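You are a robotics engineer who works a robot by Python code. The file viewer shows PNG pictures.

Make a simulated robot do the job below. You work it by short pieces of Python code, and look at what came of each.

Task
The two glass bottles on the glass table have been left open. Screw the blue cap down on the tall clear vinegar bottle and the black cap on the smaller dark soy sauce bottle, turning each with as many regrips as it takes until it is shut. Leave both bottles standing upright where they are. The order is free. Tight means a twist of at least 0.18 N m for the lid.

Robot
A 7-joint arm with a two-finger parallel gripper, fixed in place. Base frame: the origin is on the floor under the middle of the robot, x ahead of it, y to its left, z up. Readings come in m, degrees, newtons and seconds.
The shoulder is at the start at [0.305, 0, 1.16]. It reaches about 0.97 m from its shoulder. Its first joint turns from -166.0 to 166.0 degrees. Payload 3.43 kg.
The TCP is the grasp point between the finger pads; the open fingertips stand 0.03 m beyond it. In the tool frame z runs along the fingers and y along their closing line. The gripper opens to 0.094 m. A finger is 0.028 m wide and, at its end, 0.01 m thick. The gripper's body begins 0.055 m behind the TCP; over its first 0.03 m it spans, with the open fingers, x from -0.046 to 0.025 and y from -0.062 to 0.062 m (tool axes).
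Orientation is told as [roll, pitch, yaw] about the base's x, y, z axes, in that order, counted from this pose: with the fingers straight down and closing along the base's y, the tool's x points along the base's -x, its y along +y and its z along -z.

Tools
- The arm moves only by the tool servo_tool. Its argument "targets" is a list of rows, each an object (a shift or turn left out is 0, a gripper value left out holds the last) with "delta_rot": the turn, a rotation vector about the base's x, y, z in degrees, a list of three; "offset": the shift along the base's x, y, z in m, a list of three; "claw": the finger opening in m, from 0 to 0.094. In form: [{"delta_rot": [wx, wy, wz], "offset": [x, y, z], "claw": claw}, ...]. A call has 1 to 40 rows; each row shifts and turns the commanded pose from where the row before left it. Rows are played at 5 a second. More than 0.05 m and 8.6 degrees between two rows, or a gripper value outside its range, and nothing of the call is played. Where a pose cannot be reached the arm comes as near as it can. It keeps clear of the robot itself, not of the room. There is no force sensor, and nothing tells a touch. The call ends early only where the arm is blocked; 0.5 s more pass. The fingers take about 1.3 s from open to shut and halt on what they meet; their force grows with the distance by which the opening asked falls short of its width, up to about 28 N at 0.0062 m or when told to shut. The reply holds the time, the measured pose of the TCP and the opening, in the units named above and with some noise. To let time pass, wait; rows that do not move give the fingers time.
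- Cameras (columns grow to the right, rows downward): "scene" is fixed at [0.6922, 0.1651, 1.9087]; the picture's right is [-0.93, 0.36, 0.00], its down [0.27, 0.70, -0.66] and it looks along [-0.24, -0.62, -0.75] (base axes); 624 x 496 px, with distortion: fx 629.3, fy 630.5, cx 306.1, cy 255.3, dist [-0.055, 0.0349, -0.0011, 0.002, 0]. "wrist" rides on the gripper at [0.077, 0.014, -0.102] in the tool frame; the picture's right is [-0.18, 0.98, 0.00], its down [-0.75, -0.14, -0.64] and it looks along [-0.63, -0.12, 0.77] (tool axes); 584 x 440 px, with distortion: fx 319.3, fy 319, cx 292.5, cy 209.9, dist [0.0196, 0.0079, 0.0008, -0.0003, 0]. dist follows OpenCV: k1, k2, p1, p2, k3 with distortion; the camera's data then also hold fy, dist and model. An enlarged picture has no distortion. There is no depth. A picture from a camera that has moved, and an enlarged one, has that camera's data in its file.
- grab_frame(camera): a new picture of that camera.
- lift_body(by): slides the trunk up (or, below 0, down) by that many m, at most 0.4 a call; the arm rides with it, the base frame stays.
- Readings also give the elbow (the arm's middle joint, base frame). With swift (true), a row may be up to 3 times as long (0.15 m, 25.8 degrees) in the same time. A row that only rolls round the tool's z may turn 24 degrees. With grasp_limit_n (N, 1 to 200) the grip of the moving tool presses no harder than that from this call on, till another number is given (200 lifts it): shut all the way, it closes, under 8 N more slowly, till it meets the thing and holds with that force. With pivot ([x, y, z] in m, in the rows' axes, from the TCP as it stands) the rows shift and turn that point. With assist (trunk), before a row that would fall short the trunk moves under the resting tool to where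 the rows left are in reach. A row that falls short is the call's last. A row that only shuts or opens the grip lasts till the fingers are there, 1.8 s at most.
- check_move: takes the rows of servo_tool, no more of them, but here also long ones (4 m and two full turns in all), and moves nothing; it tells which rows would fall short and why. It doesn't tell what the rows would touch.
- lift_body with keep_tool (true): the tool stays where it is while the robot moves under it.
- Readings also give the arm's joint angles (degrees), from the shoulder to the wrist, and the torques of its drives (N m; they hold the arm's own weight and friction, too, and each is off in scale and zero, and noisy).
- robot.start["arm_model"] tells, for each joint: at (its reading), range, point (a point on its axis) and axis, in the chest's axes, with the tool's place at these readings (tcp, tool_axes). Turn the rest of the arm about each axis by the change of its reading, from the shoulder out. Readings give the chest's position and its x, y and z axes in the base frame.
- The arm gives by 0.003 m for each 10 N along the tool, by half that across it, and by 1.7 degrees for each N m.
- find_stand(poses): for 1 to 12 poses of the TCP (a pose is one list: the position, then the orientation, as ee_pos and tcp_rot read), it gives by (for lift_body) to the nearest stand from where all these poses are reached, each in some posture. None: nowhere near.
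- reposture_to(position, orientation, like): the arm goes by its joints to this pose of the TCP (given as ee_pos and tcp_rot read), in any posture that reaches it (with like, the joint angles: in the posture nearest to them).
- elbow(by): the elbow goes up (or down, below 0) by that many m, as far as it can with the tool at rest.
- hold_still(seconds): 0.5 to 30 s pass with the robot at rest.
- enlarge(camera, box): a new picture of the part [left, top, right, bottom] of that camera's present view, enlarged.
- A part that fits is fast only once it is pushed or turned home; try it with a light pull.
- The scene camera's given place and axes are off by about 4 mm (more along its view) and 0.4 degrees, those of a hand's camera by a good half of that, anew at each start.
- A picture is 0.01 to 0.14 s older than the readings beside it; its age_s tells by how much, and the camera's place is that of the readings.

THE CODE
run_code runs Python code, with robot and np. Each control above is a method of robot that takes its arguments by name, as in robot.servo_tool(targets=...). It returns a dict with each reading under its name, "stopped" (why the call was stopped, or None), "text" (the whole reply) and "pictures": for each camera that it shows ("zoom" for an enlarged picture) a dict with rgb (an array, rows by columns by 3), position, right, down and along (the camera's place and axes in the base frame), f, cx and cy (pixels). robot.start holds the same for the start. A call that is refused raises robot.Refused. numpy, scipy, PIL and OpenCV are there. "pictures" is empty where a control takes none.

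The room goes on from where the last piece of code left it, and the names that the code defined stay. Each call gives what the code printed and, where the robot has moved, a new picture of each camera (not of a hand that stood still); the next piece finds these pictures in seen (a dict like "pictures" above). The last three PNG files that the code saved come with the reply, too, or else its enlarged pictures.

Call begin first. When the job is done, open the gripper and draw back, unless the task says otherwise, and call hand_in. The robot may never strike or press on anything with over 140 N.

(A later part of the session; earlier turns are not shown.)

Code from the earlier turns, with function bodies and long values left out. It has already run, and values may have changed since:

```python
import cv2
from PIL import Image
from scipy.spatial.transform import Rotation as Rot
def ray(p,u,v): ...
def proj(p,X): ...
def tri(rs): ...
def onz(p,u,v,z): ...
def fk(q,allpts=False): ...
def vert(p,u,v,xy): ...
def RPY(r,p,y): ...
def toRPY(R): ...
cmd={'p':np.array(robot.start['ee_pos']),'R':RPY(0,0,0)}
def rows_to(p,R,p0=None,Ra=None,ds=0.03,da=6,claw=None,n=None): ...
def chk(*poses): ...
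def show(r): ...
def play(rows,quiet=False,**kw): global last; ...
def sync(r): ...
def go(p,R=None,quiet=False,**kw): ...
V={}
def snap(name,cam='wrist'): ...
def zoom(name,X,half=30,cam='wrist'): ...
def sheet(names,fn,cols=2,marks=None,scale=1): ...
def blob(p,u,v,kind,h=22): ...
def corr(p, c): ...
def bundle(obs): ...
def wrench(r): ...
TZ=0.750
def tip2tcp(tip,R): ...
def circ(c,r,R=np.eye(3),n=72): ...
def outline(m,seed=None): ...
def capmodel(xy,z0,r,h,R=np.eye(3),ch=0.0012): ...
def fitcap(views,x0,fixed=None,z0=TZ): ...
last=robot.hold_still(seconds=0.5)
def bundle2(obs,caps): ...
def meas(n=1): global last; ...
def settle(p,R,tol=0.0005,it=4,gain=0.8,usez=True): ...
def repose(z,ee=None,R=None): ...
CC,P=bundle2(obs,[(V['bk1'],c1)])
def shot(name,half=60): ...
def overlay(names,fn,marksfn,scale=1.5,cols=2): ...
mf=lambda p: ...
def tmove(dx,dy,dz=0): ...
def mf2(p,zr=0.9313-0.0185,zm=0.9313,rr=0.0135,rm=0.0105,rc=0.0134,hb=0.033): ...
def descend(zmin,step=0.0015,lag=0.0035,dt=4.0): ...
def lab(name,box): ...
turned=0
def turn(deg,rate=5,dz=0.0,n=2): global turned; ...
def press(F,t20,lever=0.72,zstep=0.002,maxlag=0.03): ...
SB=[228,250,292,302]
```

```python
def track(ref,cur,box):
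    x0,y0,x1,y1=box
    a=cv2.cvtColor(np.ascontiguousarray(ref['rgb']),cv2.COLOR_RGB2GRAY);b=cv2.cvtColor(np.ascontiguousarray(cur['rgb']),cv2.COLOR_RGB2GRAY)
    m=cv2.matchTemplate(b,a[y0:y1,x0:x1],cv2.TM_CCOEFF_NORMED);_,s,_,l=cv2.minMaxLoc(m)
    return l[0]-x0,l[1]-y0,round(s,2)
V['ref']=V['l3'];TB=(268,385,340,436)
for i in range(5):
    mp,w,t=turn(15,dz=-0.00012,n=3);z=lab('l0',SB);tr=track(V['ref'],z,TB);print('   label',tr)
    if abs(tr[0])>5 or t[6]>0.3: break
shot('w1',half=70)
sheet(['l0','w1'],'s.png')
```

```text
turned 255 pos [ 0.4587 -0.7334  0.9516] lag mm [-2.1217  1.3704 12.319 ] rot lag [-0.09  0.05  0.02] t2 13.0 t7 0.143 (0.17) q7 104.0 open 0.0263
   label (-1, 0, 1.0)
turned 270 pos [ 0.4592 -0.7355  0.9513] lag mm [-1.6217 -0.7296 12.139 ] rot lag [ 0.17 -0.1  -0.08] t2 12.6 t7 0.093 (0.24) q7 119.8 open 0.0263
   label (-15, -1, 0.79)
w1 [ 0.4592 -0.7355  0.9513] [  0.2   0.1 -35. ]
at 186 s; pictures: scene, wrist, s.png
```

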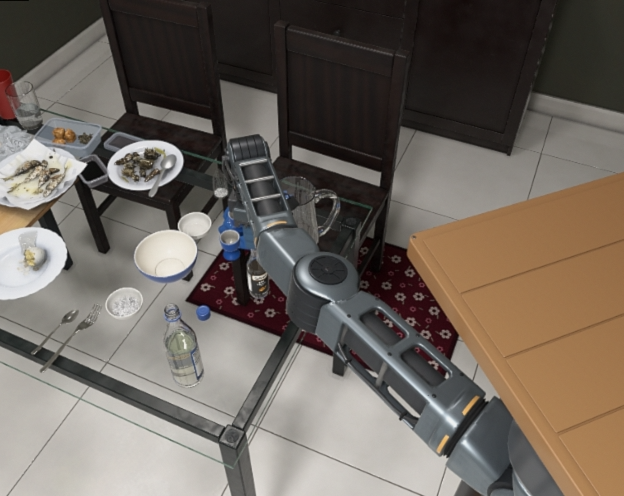

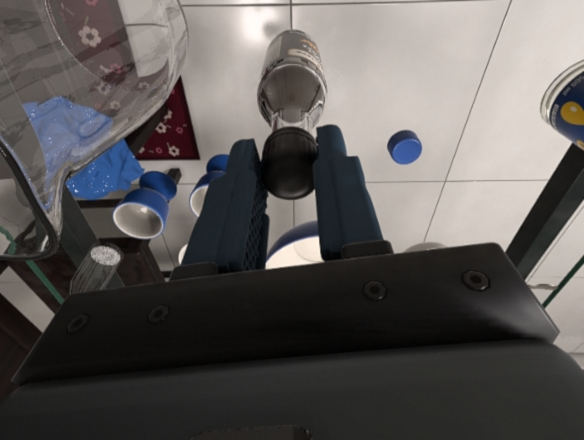

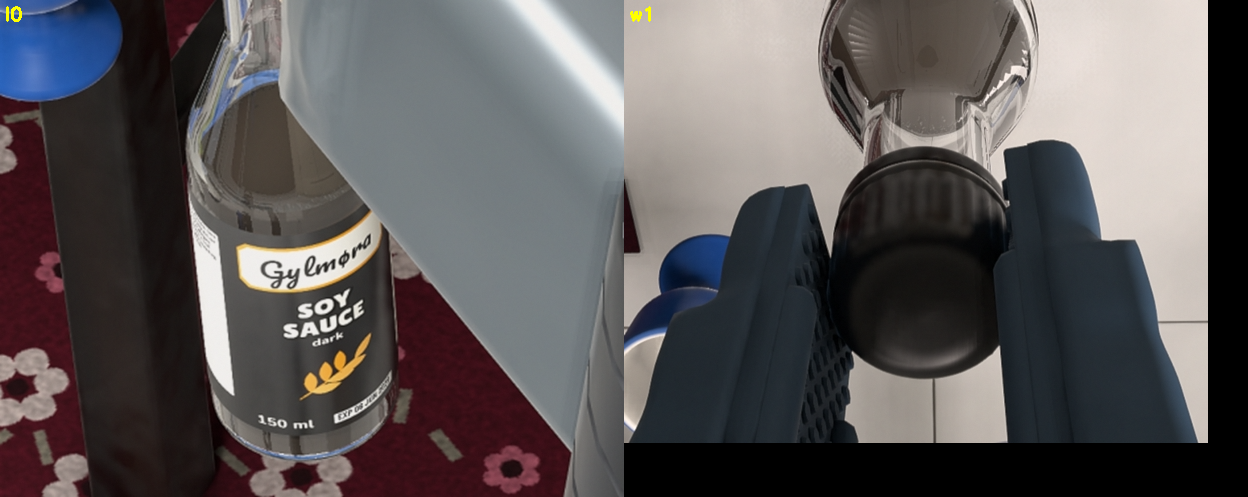

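```python
shot('w0',half=45)
press(29,23.2,zstep=0.003)
V['ref']=lab('l0',SB);TB=(252,385,324,436)
shot('w1',half=45)
for i in range(3):
    mp,w,t=turn(5,rate=2.5,n=6);z=lab('l1',SB);tr=track(V['ref'],z,TB);print('   label',tr)
    if abs(tr[0])>5 or t[6]>0.36: break
shot('w2',half=45)
sheet(['w0','w1','w2'],'s2.png',cols=3)
sheet(['l0','l1'],'s.png')
```

```text
w0 [ 0.4592 -0.7355  0.9513] [  0.2   0.1 -35. ]
  press cmdz 0.9392 pos [ 0.4592 -0.7355  0.9513] [  0.2   0.1 -35. ] F 13.9 [ 0.96 13.16 -1.82  1.97 -0.29 -0.37  0.04]
  press cmdz 0.9362 pos [ 0.4587 -0.7362  0.9519] [  0.3   0.  -35. ] F 19.5 [-0.01  9.13 -1.46  2.42 -0.46 -0.48  0.1 ]
  press cmdz 0.9332 pos [ 0.4588 -0.7358  0.9519] [  0.2   0.  -35. ] F 22.0 [ 0.03  7.36 -0.91  2.73 -0.36 -0.64  0.08]
  press cmdz 0.9302 pos [ 0.4598 -0.735   0.9504] [  0.2  -0.2 -35. ] F 26.0 [ 0.78  4.46  0.6   2.09 -0.33 -0.61  0.21]
  press cmdz 0.9272 pos [ 0.4598 -0.735   0.9503] [ -0.1  -0.2 -35. ] F 31.3 [ 0.23  0.64  3.6   3.17 -0.35 -0.53 -0.11]
w1 [ 0.4598 -0.735   0.9503] [ -0.1  -0.2 -35. ]
turned 275 pos [ 0.4595 -0.7356  0.95  ] lag mm [-1.3217 -0.8296 22.839 ] rot lag [-0.46 -0.24  0.14] t2 1.1 t7 0.118 (0.32) q7 123.8 open 0.0263
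   label (-2, 0, 0.97)
turned 280 pos [ 0.4603 -0.7358  0.9511] lag mm [-0.555  -1.063  23.9057] rot lag [-0.56 -0.19  0.02] t2 0.2 t7 0.142 (0.31) q7 129.3 open 0.0263
   label (-4, -1, 0.95)
turned 285 pos [ 0.4597 -0.7351  0.95  ] lag mm [-1.1383 -0.313  22.8224] rot lag [-0.5  -0.44 -0.15] t2 0.4 t7 0.138 (0.37) q7 134.1 open 0.0263
   label (-6, -1, 0.9)
w2 [ 0.4597 -0.7351  0.9499] [  0.1  -0.6 -50.1]
at 205 s; pictures: scene, wrist, s2.png, s.png
```

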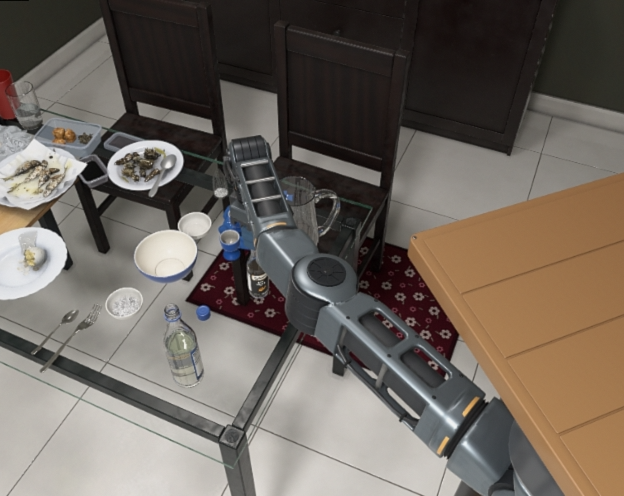

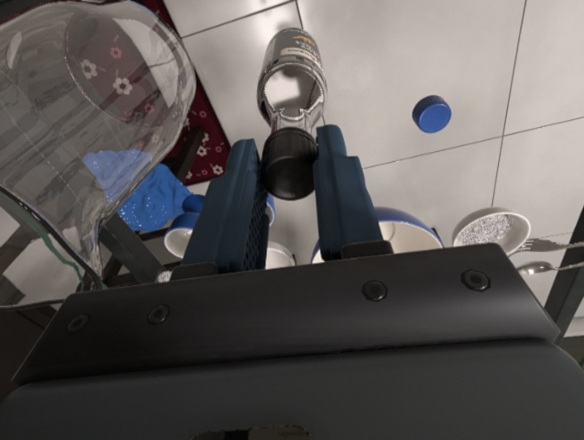

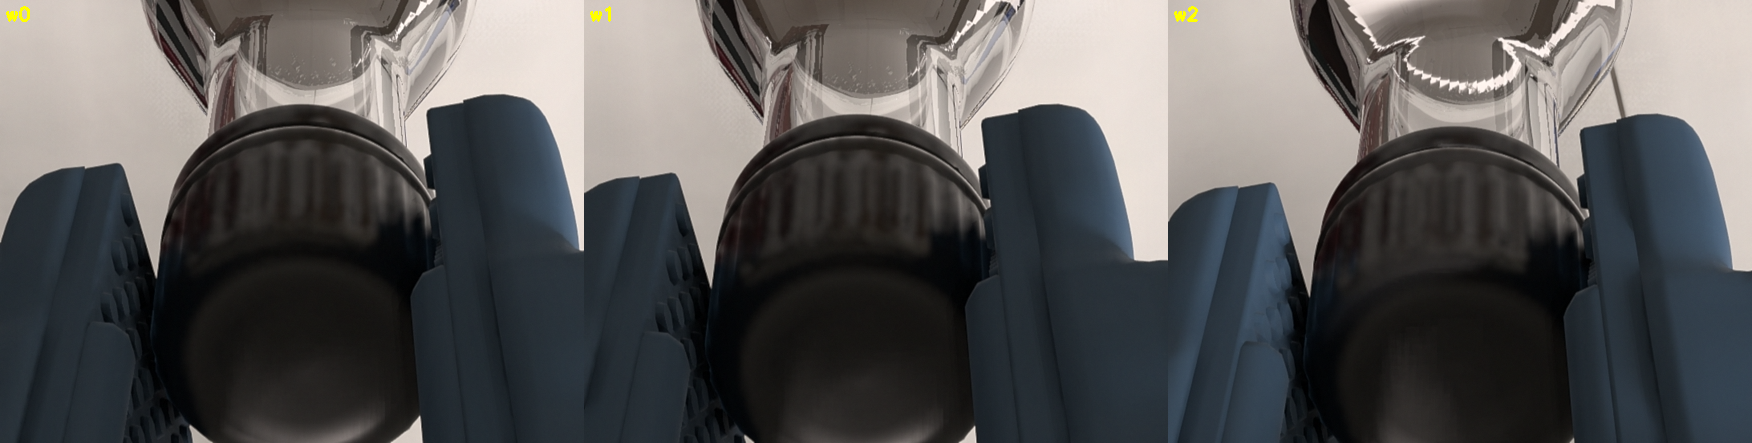

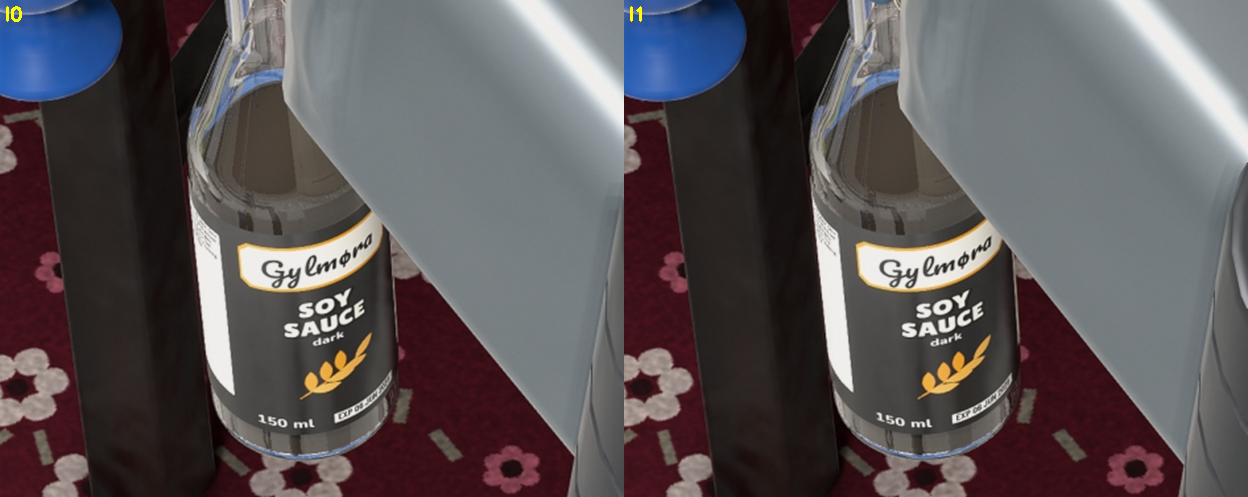

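```python
def unwrap(p,z,r,angs,hb=None):
    # points on a cylinder about the tool axis, tool frame
    pts=np.array([[r*np.cos(a),r*np.sin(a),zz] for zz in z for a in np.radians(angs)])
    uv=proj(p,p['ee']+pts@p['R'].T).reshape(len(z),len(angs),2).astype(np.float32)
    return cv2.remap(np.ascontiguousarray(p['rgb']),uv[...,0],uv[...,1],cv2.INTER_LINEAR)
def strips(names,fn,r=0.0134,z0=0.040,z1=0.017):
    angs=np.arange(-60,60,0.125);zs=np.linspace(z0,z1,170)
    ims=[]
    for n in names:
        u=unwrap(V[n],zs,r,angs).astype(float);g=u.mean(2);g=np.log(g+5);g=g-cv2.GaussianBlur(g,(0,0),40);g=np.clip(128+g*260,0,255).astype(np.uint8)
        g=cv2.cvtColor(g,cv2.COLOR_GRAY2RGB)
        for a in range(0,960,80): cv2.line(g,(a,160),(a,170),(255,0,0),1)
        cv2.putText(g,n,(5,20),0,0.6,(255,255,0),2);ims.append(g)
    Image.fromarray(np.vstack(ims)).save(fn)
strips(['sr4c','w0c','w1c','w2c'],'s.png')
```

```text
at 205 s; pictures: s.png
```

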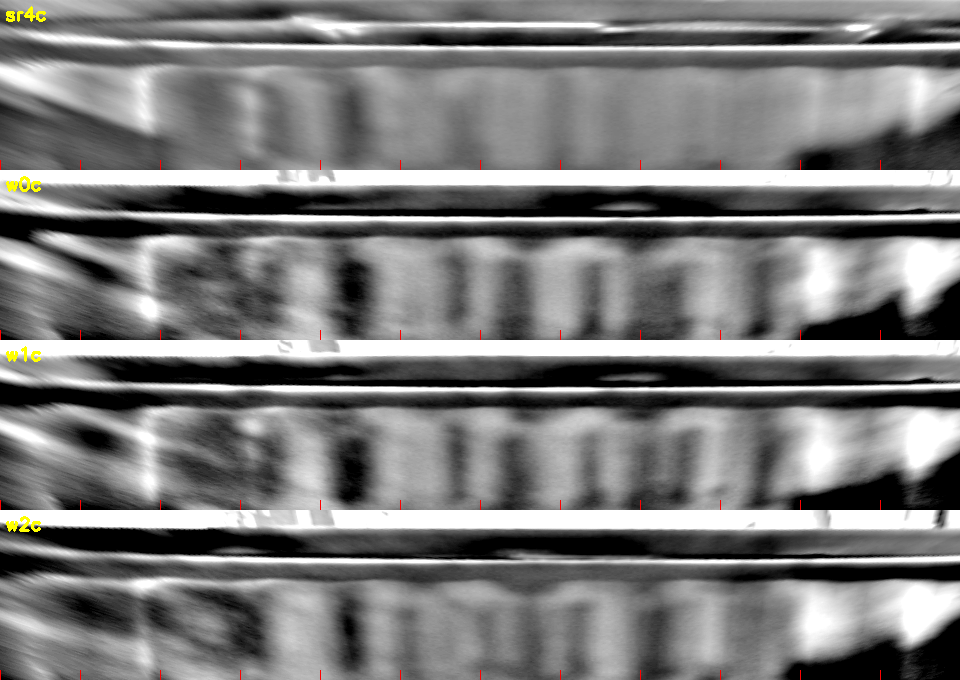

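```python
tmove(0,0,-0.003)
names=['w2c']
prev=-6
for i in range(5):
    mp,w,t=turn(4,rate=4,n=1);z=lab('l1',SB);tr=track(V['ref'],z,TB);print('   label',tr)
    shot('x%d'%i,half=45);names.append('x%dc'%i)
    if prev-tr[0]>=6: break
    prev=tr[0]
strips(names,'s2.png')
sheet(['l0','l1'],'s.png')
```

```text
turned 289 pos [ 0.4608 -0.7357  0.9488] lag mm [-0.0217 -0.9296 24.639 ] rot lag [-0.45 -0.2   0.22] t2 -0.8 t7 0.250 (0.35) q7 137.9 open 0.0264
   label (-8, -1, 0.89)
x0 [ 0.4604 -0.7358  0.9487] [  0.05  -0.65 -53.95]
turned 293 pos [ 0.4605 -0.736   0.9486] lag mm [-0.3217 -1.2296 24.439 ] rot lag [-0.35 -0.34  0.42] t2 -1.3 t7 0.270 (0.31) q7 141.7 open 0.0264
   label (-12, -2, 0.78)
x1 [ 0.4605 -0.736   0.9486] [  0.1   -0.5  -57.65]
turned 297 pos [ 0.4604 -0.7361  0.9487] lag mm [-0.4217 -1.3296 24.539 ] rot lag [-0.33 -0.4   0.52] t2 -1.4 t7 0.330 (0.30) q7 145.7 open 0.0263
   label (-14, -2, 0.74)
x2 [ 0.4604 -0.7361  0.9487] [  0.15  -0.5  -61.7 ]
turned 301 pos [ 0.4596 -0.7356  0.9476] lag mm [-1.2217 -0.8296 23.439 ] rot lag [-0.49 -0.33 -0.08] t2 -1.0 t7 0.230 (0.38) q7 150.1 open 0.0263
   label (-17, -3, 0.67)
x3 [ 0.4596 -0.7356  0.9476] [  0.1  -0.5 -66.1]
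turned 305 pos [ 0.4596 -0.7354  0.9474] lag mm [-1.2217 -0.6296 23.239 ] rot lag [-0.66 -0.46  0.22] t2 0.5 t7 0.270 (0.40) q7 153.4 open 0.0263
   label (-22, -4, 0.55)
x4 [ 0.4596 -0.7354  0.9474] [  0.2  -0.7 -69.8]
at 216 s; pictures: scene, wrist, s2.png, s.png
```

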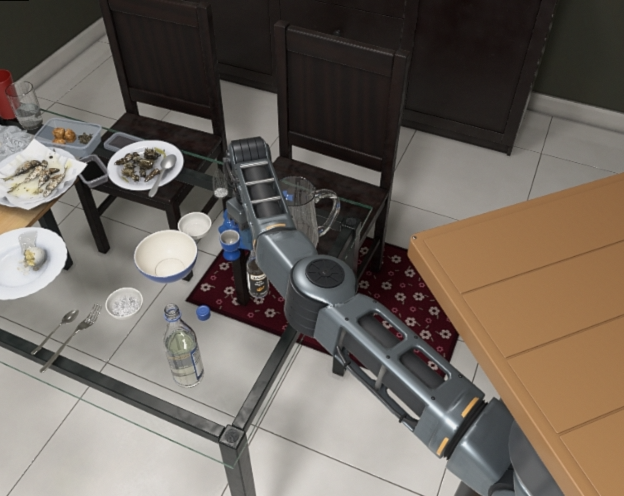

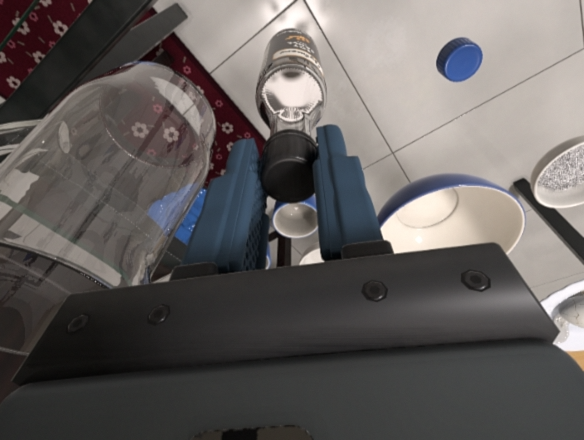

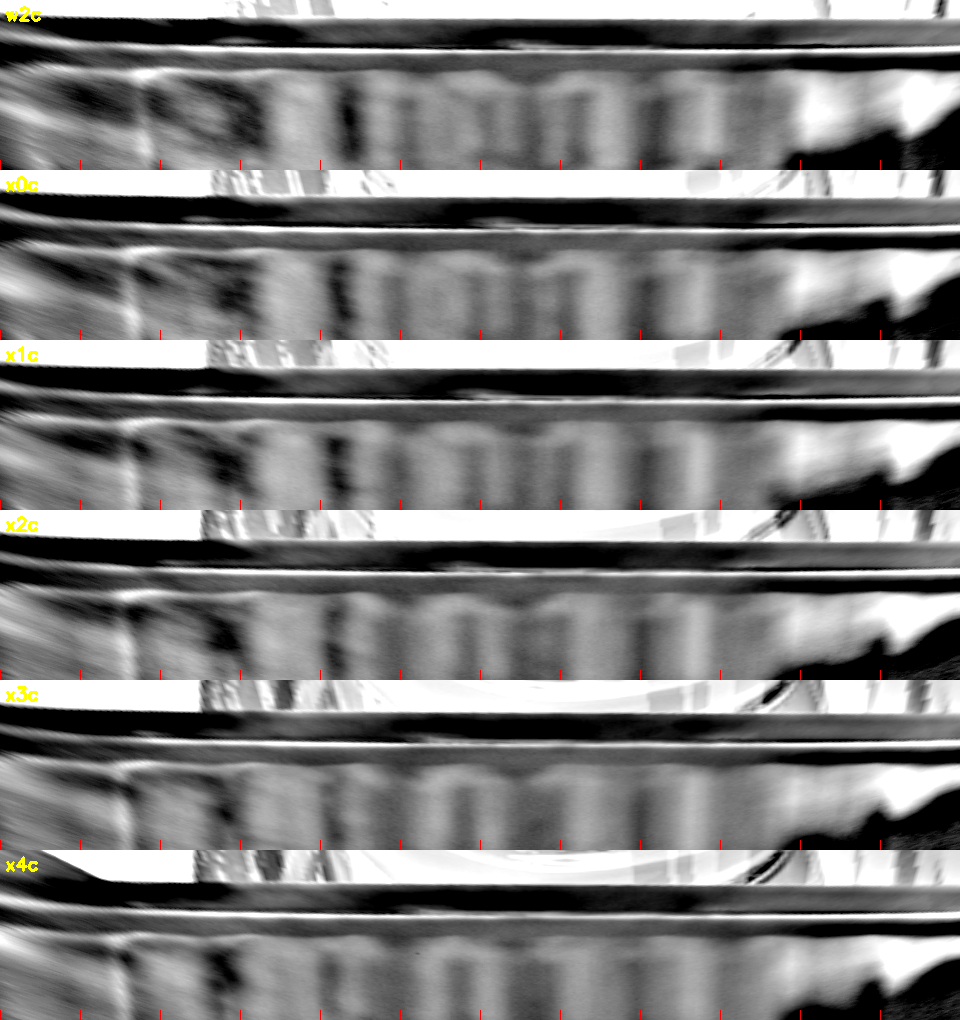

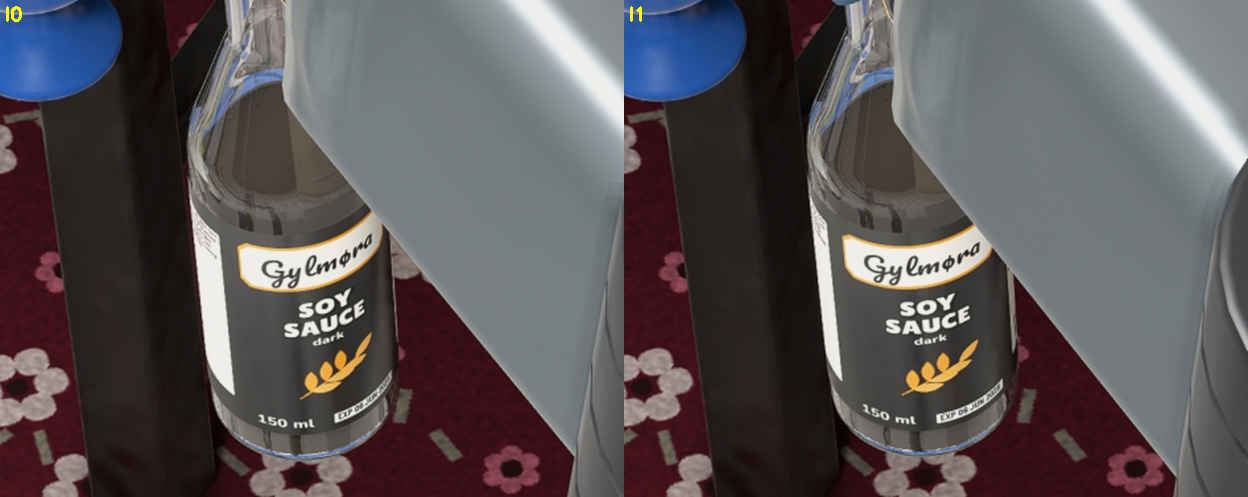

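```python
go([cmd['p'][0],cmd['p'][1],0.9475],ds=0.004)
play([{'claw':0.045}],quiet=True)
go([cmd['p'][0],cmd['p'][1],0.952],RPY(0,0,-10),ds=0.004)
mp,mR,t=meas(6);print('free',mp,t)
shot('y0',half=50);lab('l0',SB)
overlay(['y0c'],'s2.png',lambda p:[(circ([p['ee'][0],p['ee'][1],0.9128],0.0135),(255,0,0)),(circ([p['ee'][0],p['ee'][1],0.935],0.0125),(0,255,0))],cols=1)
sheet(['l0'],'s.png',cols=1)
```

```text
t 217.9 pos [0.4591, -0.7354, 0.949] rot [0.2, 0.1, -70.1] open 0.0263 stop None
  q [62.8, 92.9, 98.0, 33.2, 82.0, 88.1, 154.3] tau [-1.32, 25.01, -7.9, -0.41, -0.18, 0.31, 0.09] elbow [0.457, -0.3781, 1.1612] chest [0.3054, -0.0018, 1.146]
t 221.4 pos [0.4584, -0.736, 0.9533] rot [0.2, -0.2, -9.8] open 0.0456 stop None
  q [63.0, 93.5, 99.0, 33.1, 80.9, 88.1, 94.2] tau [-0.5, 23.43, -6.45, -0.4, 0.0, 0.11, -0.02] elbow [0.4553, -0.3768, 1.1687] chest [0.3053, -0.0017, 1.1461]
free [ 0.4585 -0.736   0.9533] [-0.27   23.1017 -7.175  -0.4117 -0.16    0.0617  0.085 ]
y0 [ 0.4585 -0.736   0.9533] [  0.2  -0.2 -10.1]
at 225 s; pictures: scene, wrist, s2.png, s.png
```

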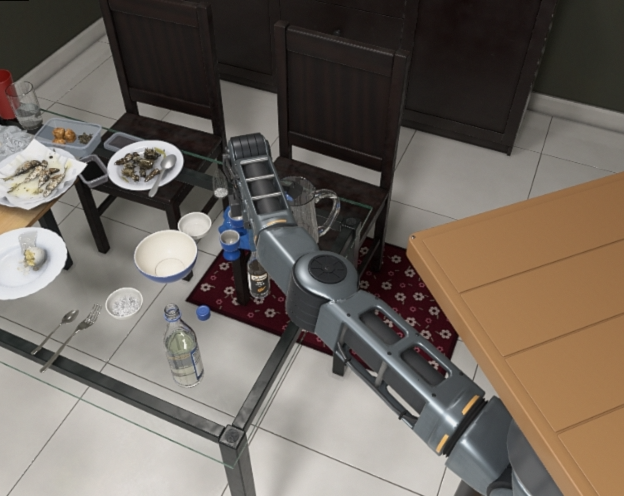

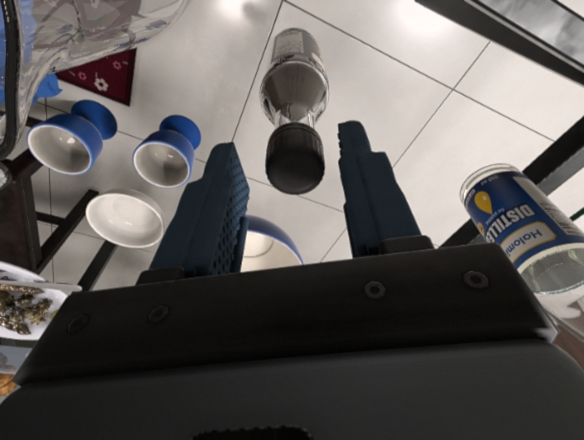

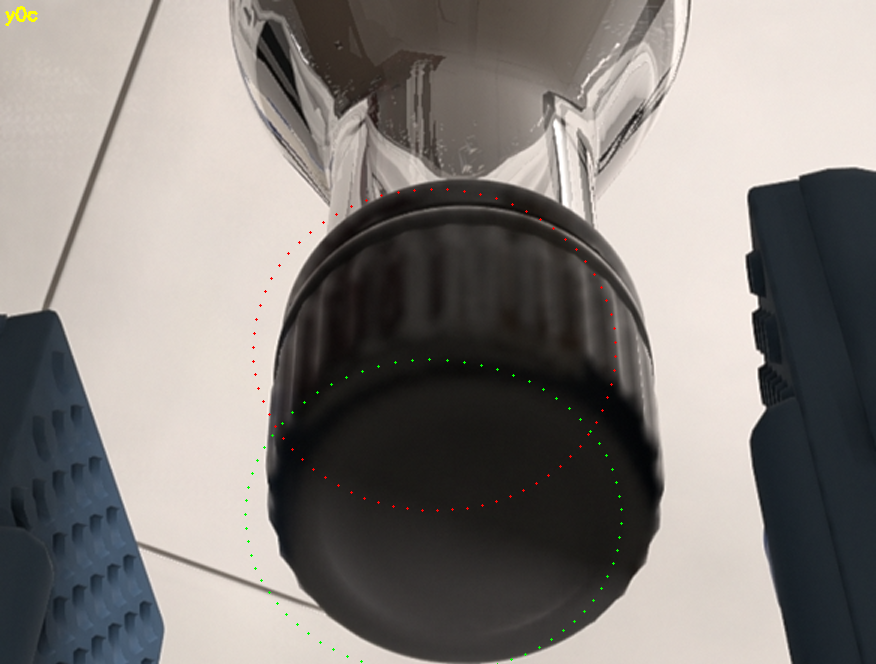

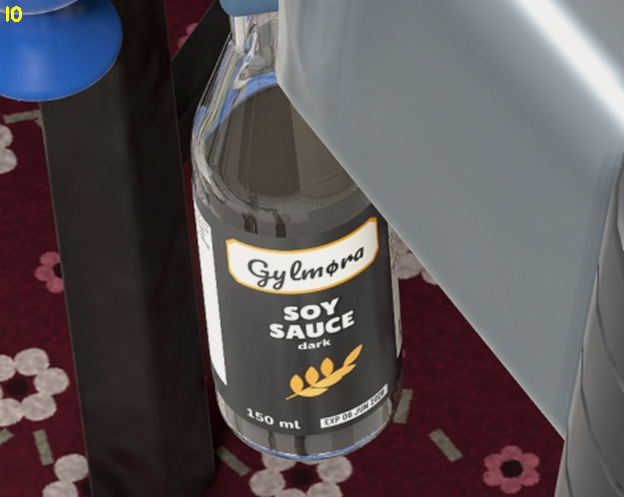

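```python
tmove(0.0003,0.0019,-0.0005)
play([{'claw':0.0}],grasp_limit_n=200,quiet=True);play([{},{}],quiet=True)
p0,_,_=meas(2);print(p0)
lab('l0',SB)
EB=(180,100,215,200)
go(cmd['p']+[0,0,-0.021],ds=0.004)
mp,mR,t=meas(3);print(mp,toRPY(mR),t)
z=lab('l1',SB);print('edge',track(V['l0'],z,EB),'label',track(V['l0'],z,(240,385,312,436)))
shot('y1',half=45)
sheet(['l0','l1'],'s.png')
```

```text
[ 0.4586 -0.7335  0.9525]
t 230.0 pos [0.459, -0.7344, 0.952] rot [0.1, -0.1, -10.0] open 0.0264 stop None
  q [62.8, 93.2, 98.9, 33.3, 80.9, 87.9, 94.3] tau [0.44, 2.84, 2.17, 1.5, 0.11, -0.55, 0.14] elbow [0.4573, -0.3754, 1.1646] chest [0.3056, 0.0006, 1.1487]
[ 0.459  -0.7345  0.952 ] [  0.   -0.1 -10. ] [-0.02    3.5333  2.0367  2.2667 -0.0967 -0.3933  0.    ]
edge (0, -2, 0.99) label (0, -1, 0.98)
y1 [ 0.459  -0.7345  0.952 ] [  0.   -0.1 -10. ]
at 233 s; pictures: scene, wrist, s.png
```

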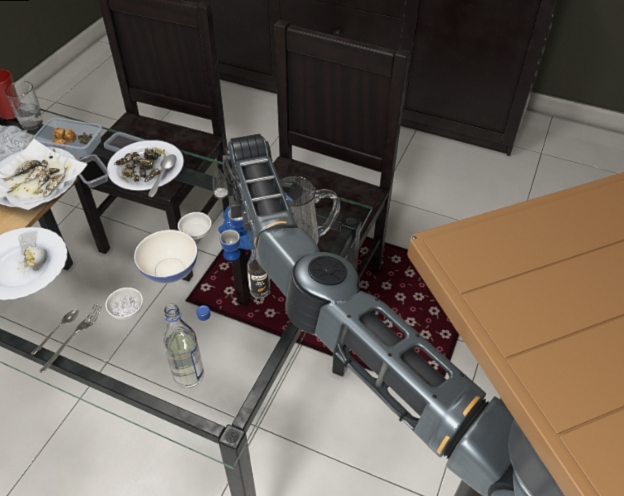

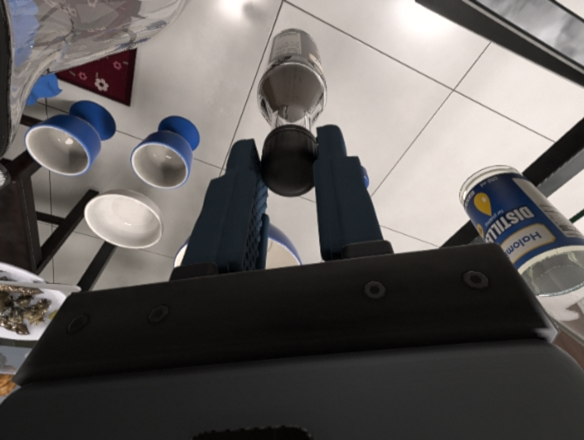

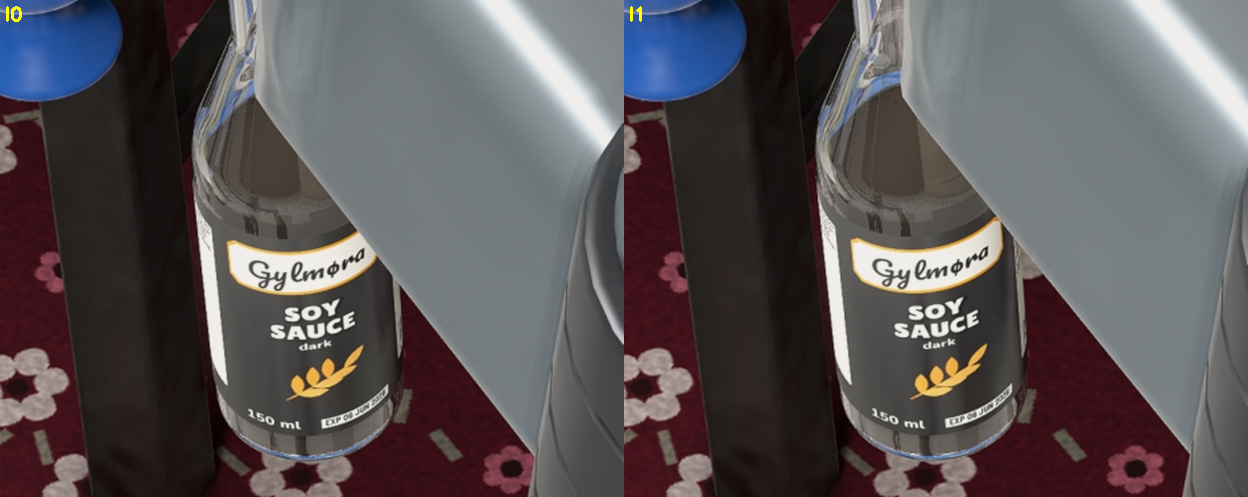

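```python
tmove(0,0,-0.004)
names=['y1c']
for i in range(2):
    mp,w,t=turn(8,rate=8,n=1);z=lab('l1',SB);print('   edge',track(V['l0'],z,EB),'label',track(V['l0'],z,(270,290,365,352)))
    shot('x%d'%i,half=45);names.append('x%dc'%i)
strips(names,'s2.png',z0=0.041)
sheet(['l0','l1'],'s.png')
```

```text
turned 313 pos [ 0.4597 -0.7336  0.9487] lag mm [-1.1561 -0.7529 22.2   ] rot lag [-0.22 -0.03  0.3 ] t2 0.6 t7 0.280 (0.36) q7 101.7 open 0.0266
   edge (-1, -2, 0.99) label (-4, -1, 0.96)
x0 [ 0.4597 -0.7336  0.9486] [ -0.2  -0.2 -17.8]
turned 321 pos [ 0.46   -0.7351  0.9476] lag mm [-0.8561 -2.2529 21.1   ] rot lag [-0.35 -0.27  0.3 ] t2 2.1 t7 0.270 (0.30) q7 109.5 open 0.0266
   edge (-5, -4, 0.98) label (-21, -2, 0.69)
x1 [ 0.46   -0.7351  0.9476] [ -0.2  -0.6 -25.8]
at 237 s; pictures: scene, wrist, s2.png, s.png
```

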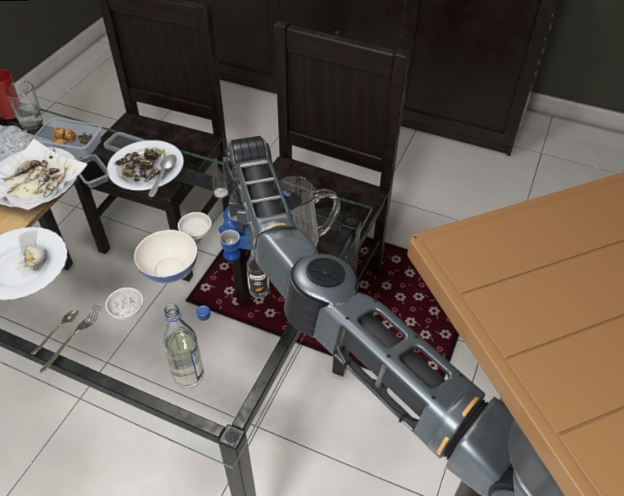

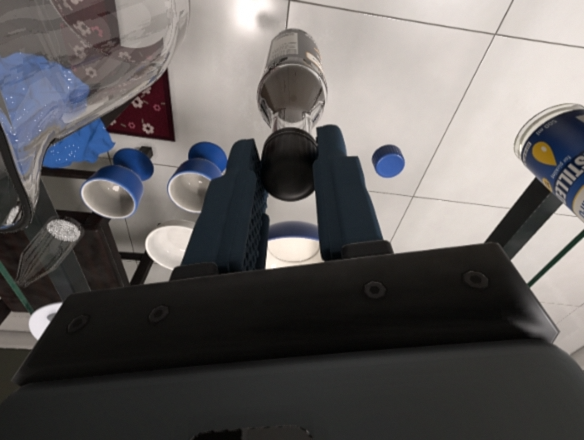

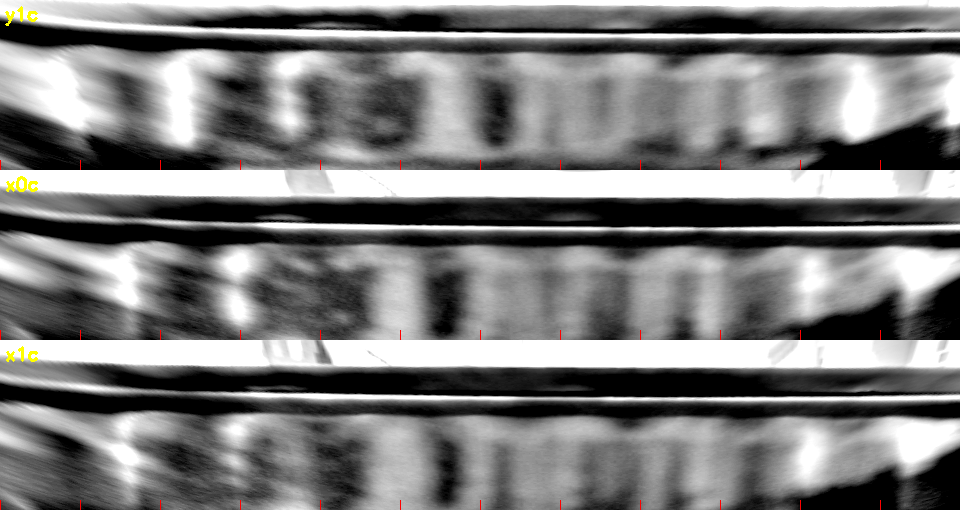

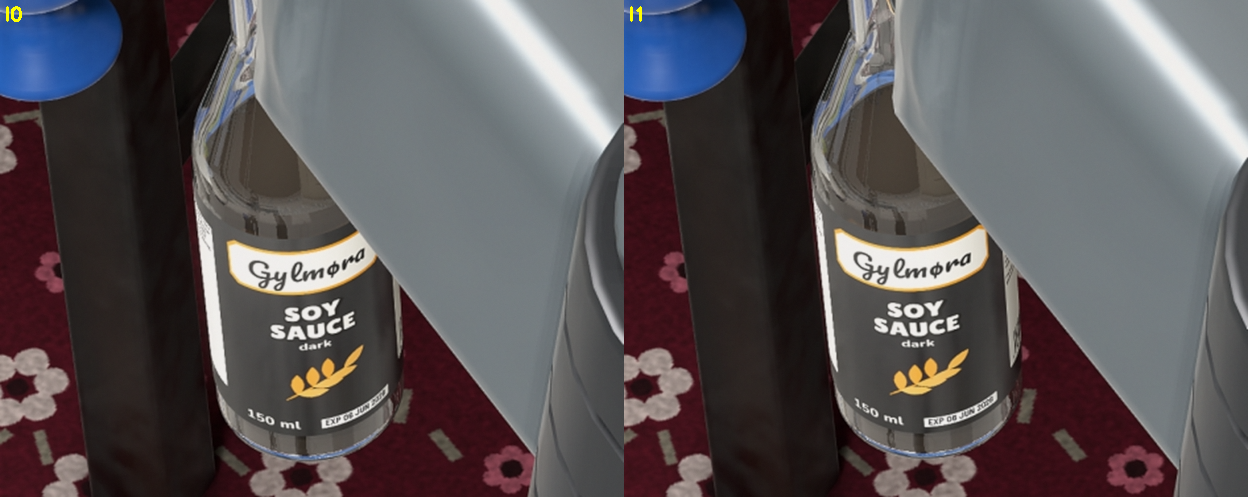

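```python
go([cmd['p'][0]-0.0005,cmd['p'][1],0.946],ds=0.004)
lab('l0',SB)
go([cmd['p'][0],cmd['p'][1],0.9535],ds=0.002)
mp,mR,t=meas(3);print(mp,t)
z=lab('l1',SB);print('label',track(V['l0'],z,(250,290,345,352)))
shot('z0',half=45)
sheet(['l0','l1'],'s.png');sheet(['x1','z0'],'s2.png')
```

```text
t 238.7 pos [0.4595, -0.7354, 0.9478] rot [0.1, -0.3, -26.1] open 0.0266 stop None
  q [62.2, 93.2, 98.6, 34.8, 81.6, 87.5, 109.4] tau [-0.61, 21.77, -7.07, 0.35, -0.16, 0.31, 0.04] elbow [0.46, -0.3732, 1.1637] chest [0.3064, -0.0012, 1.1476]
t 239.8 pos [0.4586, -0.7343, 0.9544] rot [0.3, -0.3, -26.1] open 0.0266 stop None
  q [62.0, 93.6, 98.5, 35.0, 81.4, 88.2, 109.4] tau [0.14, 23.32, -7.91, -0.68, -0.15, 0.13, -0.02] elbow [0.4599, -0.3742, 1.1658] chest [0.3065, -0.0013, 1.1478]
[ 0.4586 -0.7344  0.954 ] [-0.4467 24.22   -7.9433 -0.4733 -0.14    0.07    0.0933]
label (2, -8, 0.98)
z0 [ 0.4586 -0.7344  0.9539] [  0.4  -0.3 -26.1]
at 242 s; pictures: scene, wrist, s.png, s2.png
```

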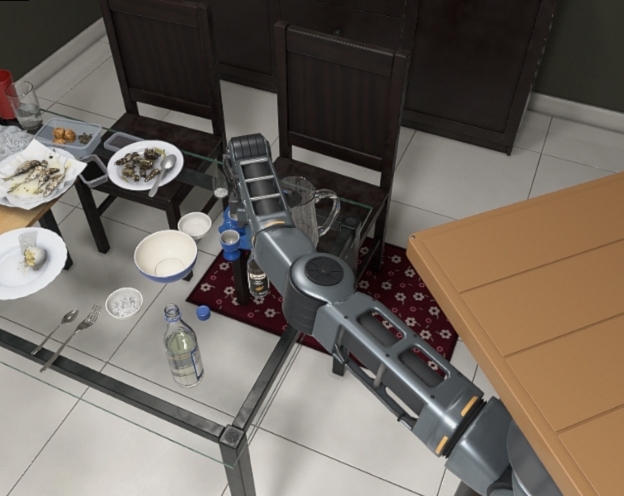

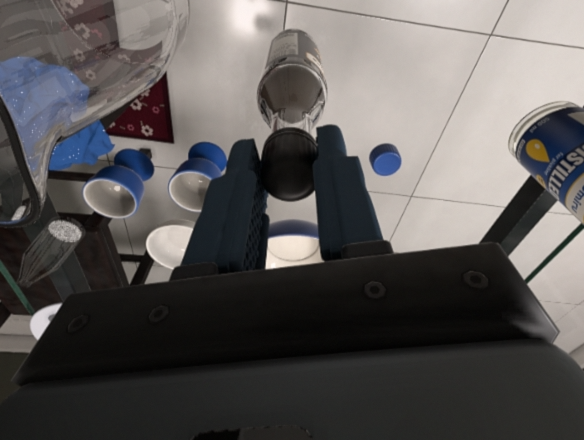

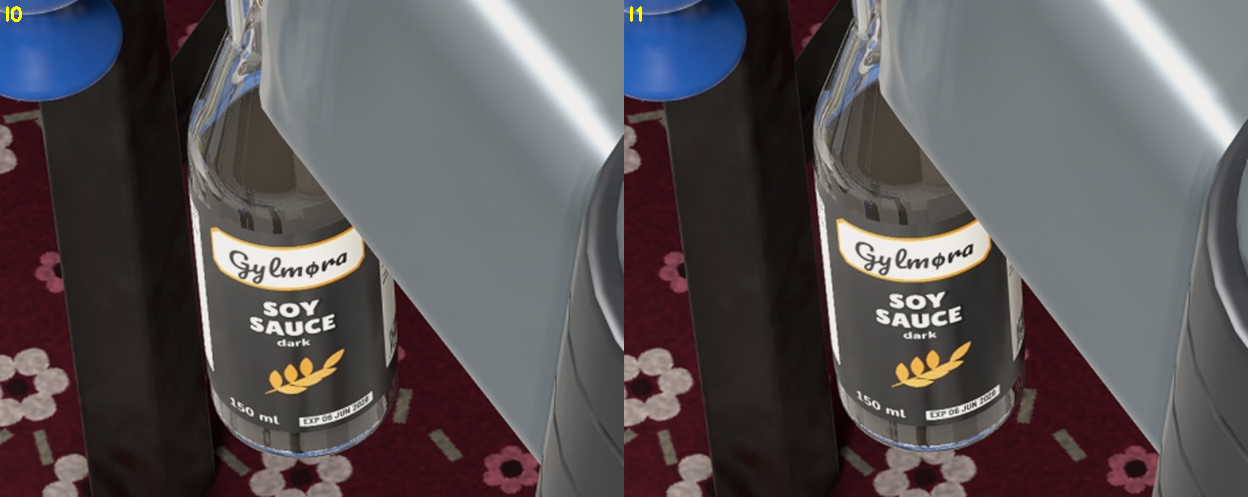

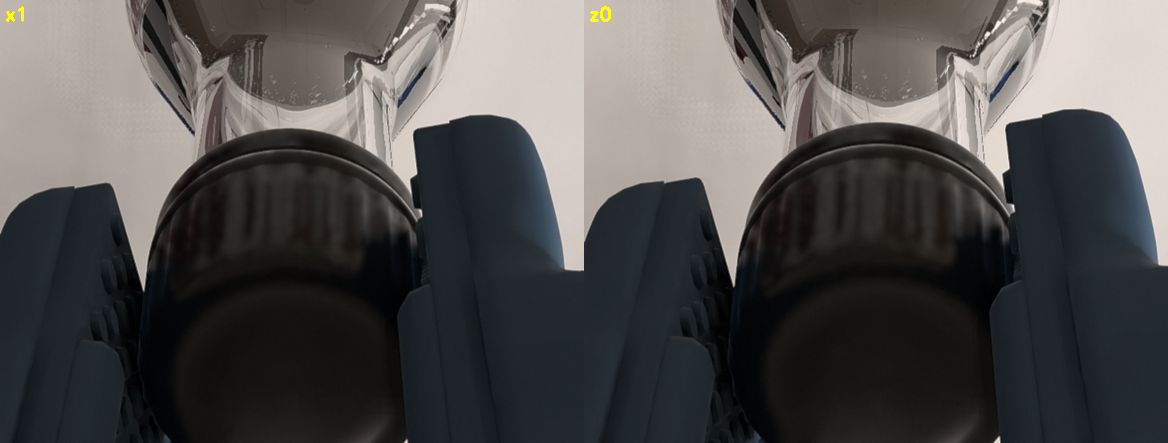

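```python
tmove(0,0,0.001)
play([{'delta_rot':[0,0,42/10]}]*10)
go([cmd['p'][0],cmd['p'][1]-0.001,0.9465],ds=0.0015)
play([{'claw':0.05}]);play([{}],quiet=True)
shot('z1',half=60)
go(cmd['p']+[0,0,0.075],ds=0.015)
go([0.535,-0.60,1.03],RPY(0,0,-45))
lab('l1',[210,215,310,315])
sheet(['z1','l1'],'s.png')
```

```text
t 245.3 pos [0.4591, -0.7335, 0.956] rot [0.3, -0.1, 16.0] open 0.0266 stop None
  q [62.0, 93.9, 99.2, 34.9, 80.3, 88.1, 67.6] tau [0.0, 24.18, -7.63, -0.36, -0.25, 0.07, -0.03] elbow [0.4597, -0.3732, 1.17] chest [0.3065, -0.0014, 1.1478]
t 247.0 pos [0.4587, -0.7341, 0.9498] rot [0.3, 0.0, 15.9] open 0.0266 stop None
  q [62.4, 93.3, 99.3, 34.3, 80.5, 87.6, 68.0] tau [0.3, 24.15, -7.82, -0.54, -0.19, 0.01, -0.02] elbow [0.4586, -0.3737, 1.1679] chest [0.3065, -0.0013, 1.1478]
t 248.0 pos [0.4588, -0.7341, 0.9498] rot [0.3, 0.0, 15.9] open 0.0505 stop None
  q [62.4, 93.3, 99.3, 34.1, 80.4, 87.7, 68.2] tau [-0.12, 22.94, -6.54, -0.45, -0.14, 0.08, 0.06] elbow [0.4558, -0.377, 1.1643] chest [0.3065, -0.0013, 1.1478]
z1 [ 0.4588 -0.7341  0.9497] [ 0.4  0.  15.9]
t 250.9 pos [0.4586, -0.7341, 1.0233] rot [0.3, 0.1, 15.8] open 0.0505 stop None
  q [64.3, 97.9, 95.5, 29.6, 81.2, 94.4, 70.3] tau [-0.63, 23.54, -6.59, -0.1, -0.1, 0.16, 0.07] elbow [0.4441, -0.3789, 1.1988] chest [0.3067, -0.0016, 1.1457]
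t 253.5 pos [0.5333, -0.5997, 1.0348] rot [-0.1, -0.1, -45.5] open 0.0505 stop None
  q [33.2, 100.1, 89.6, 76.1, 80.5, 92.7, 115.9] tau [0.02, 18.65, -11.83, 0.15, -0.2, 0.16, 0.06] elbow [0.6138, -0.2493, 1.2166] chest [0.307, -0.0011, 1.1456]
at 253 s; pictures: scene, wrist, s.png
```

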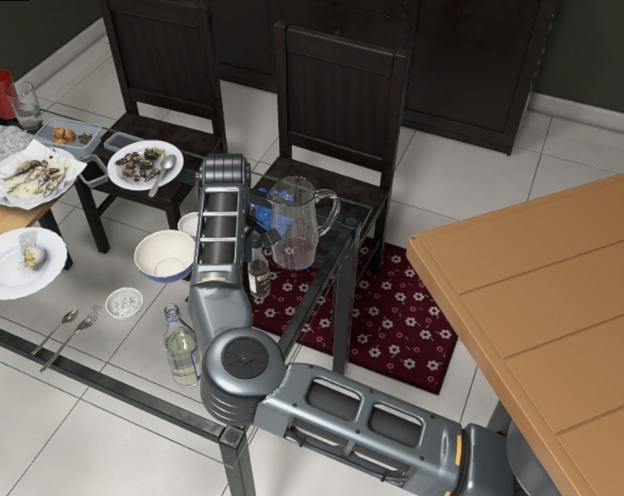

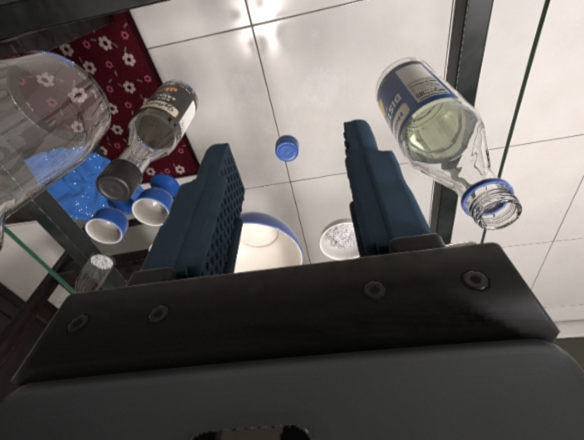

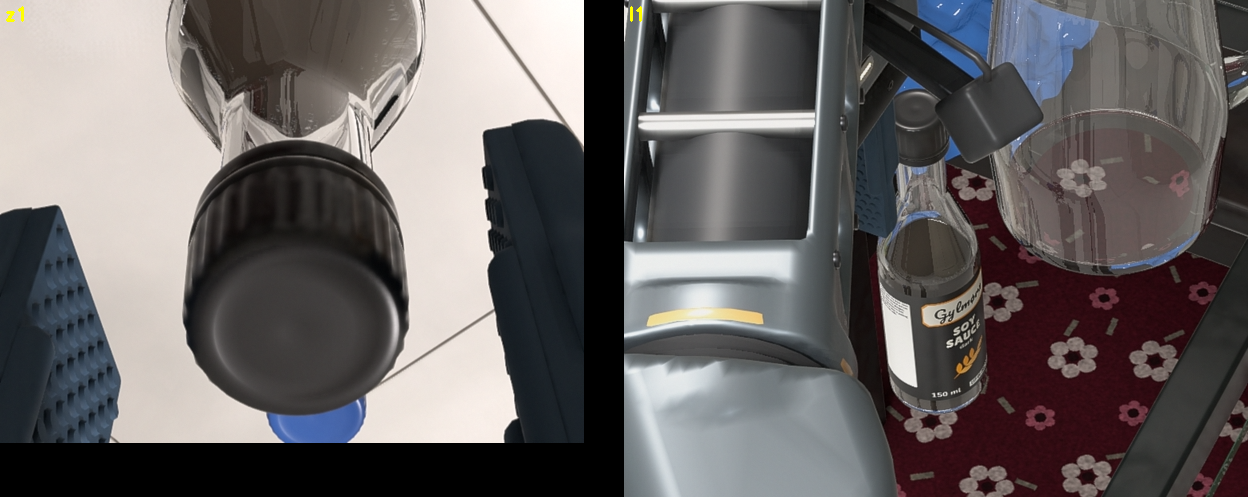

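```python
r=robot.lift_body(by=-0.12,keep_tool=True);show(r);sync(r)
blue=P['blue'].copy()
Rb=RPY(0,-15,-58)
gb=tip2tcp(np.array([blue[0],blue[1],TZ+0.0062])+np.array([Rb[0,2],Rb[1,2],0])*0.004,Rb)
pre=gb-0.05*Rb[:,2];pre2=gb-0.13*Rb[:,2]
print(chk(([0.55,-0.635,0.96],Rb),(pre2,Rb),(pre,Rb),(gb,Rb)))
go([0.55,-0.635,0.96],Rb,claw=0.055);go(pre2,Rb,ds=0.02)
```

```text
t 255.9 pos [0.5332, -0.5993, 1.035] rot [0.0, -0.1, -45.4] open 0.0505 stop None
  q [35.8, 108.8, 84.8, 67.5, 74.4, 101.7, 119.6] tau [-1.27, 18.69, -10.59, -1.3, -0.11, 0.04, 0.02] elbow [0.5924, -0.255, 1.1596] chest [0.3069, -0.0009, 1.0244]
every row is in reach
t 257.0 pos [0.5517, -0.6369, 0.9601] rot [0.1, -15.0, -57.7] open 0.0554 stop None
  q [32.8, 103.9, 88.5, 77.5, 88.8, 85.5, 126.7] tau [-0.84, 19.71, -12.58, -0.14, 0.24, -0.09, 0.04] elbow [0.612, -0.2426, 1.1203] chest [0.3069, -0.0009, 1.0245]
t 258.3 pos [0.5798, -0.6787, 0.9093] rot [0.0, -14.8, -57.6] open 0.0554 stop None
  q [38.4, 99.2, 91.9, 64.4, 91.5, 81.9, 134.2] tau [-0.91, 21.84, -11.14, -0.32, 0.32, -0.03, 0.02] elbow [0.5941, -0.2782, 1.092] chest [0.3069, -0.0009, 1.0245]
at 258 s; pictures: scene, wrist
```

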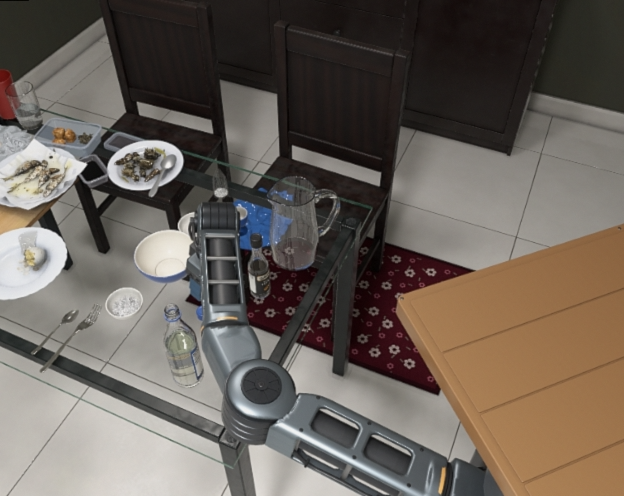

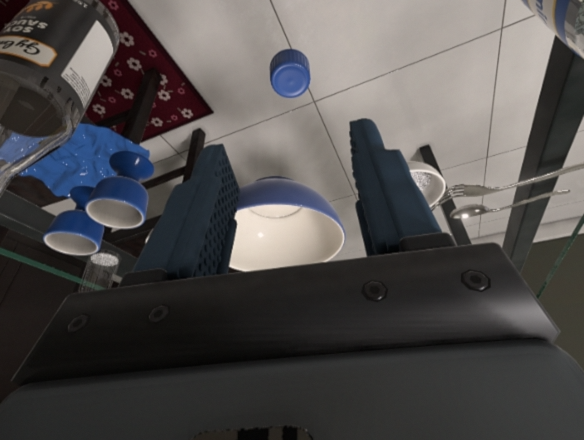

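```python
go(pre,Rb,ds=0.02)
def capshot(name,X,half=45):
    mp,mR,_=meas(2)
    z=zoom(name,X,half=half);z['ee']=mp;z['rot']=toRPY(mR);z2=dict(z);repose(z2)
    z2['position']=(z2['position']+z['position'])/2
    V[name+'c']=corr(z2,CC);V[name+'c']['ee']=mp;V[name+'c']['R']=mR
    im=z['rgb'].astype(float);m=(im[...,2]-im[...,0])>18
    c=outline(m,proj(z,X)[0]);return V[name+'c'],c
v=capshot('bl1',[blue[0],blue[1],0.76])
x=fitcap([v],[blue[0],blue[1],0.015,0.018]);bl1=x
sheet(['bl1c'],'s.png',cols=1,marks=[capmodel(x[:2],TZ,x[2],x[3])])
```

```text
t 259.6 pos [0.5937, -0.6981, 0.8306] rot [0.0, -14.9, -57.6] open 0.0554 stop None
  q [41.1, 93.2, 95.2, 58.6, 94.8, 76.2, 136.7] tau [-0.34, 22.13, -10.72, 0.36, 0.14, -0.14, -0.05] elbow [0.5837, -0.2963, 1.0452] chest [0.3069, -0.001, 1.0245]
fit [ 0.602  -0.7125  0.0153  0.0177] rms 1.3491869958530263
at 261 s; pictures: scene, wrist, s.png
```

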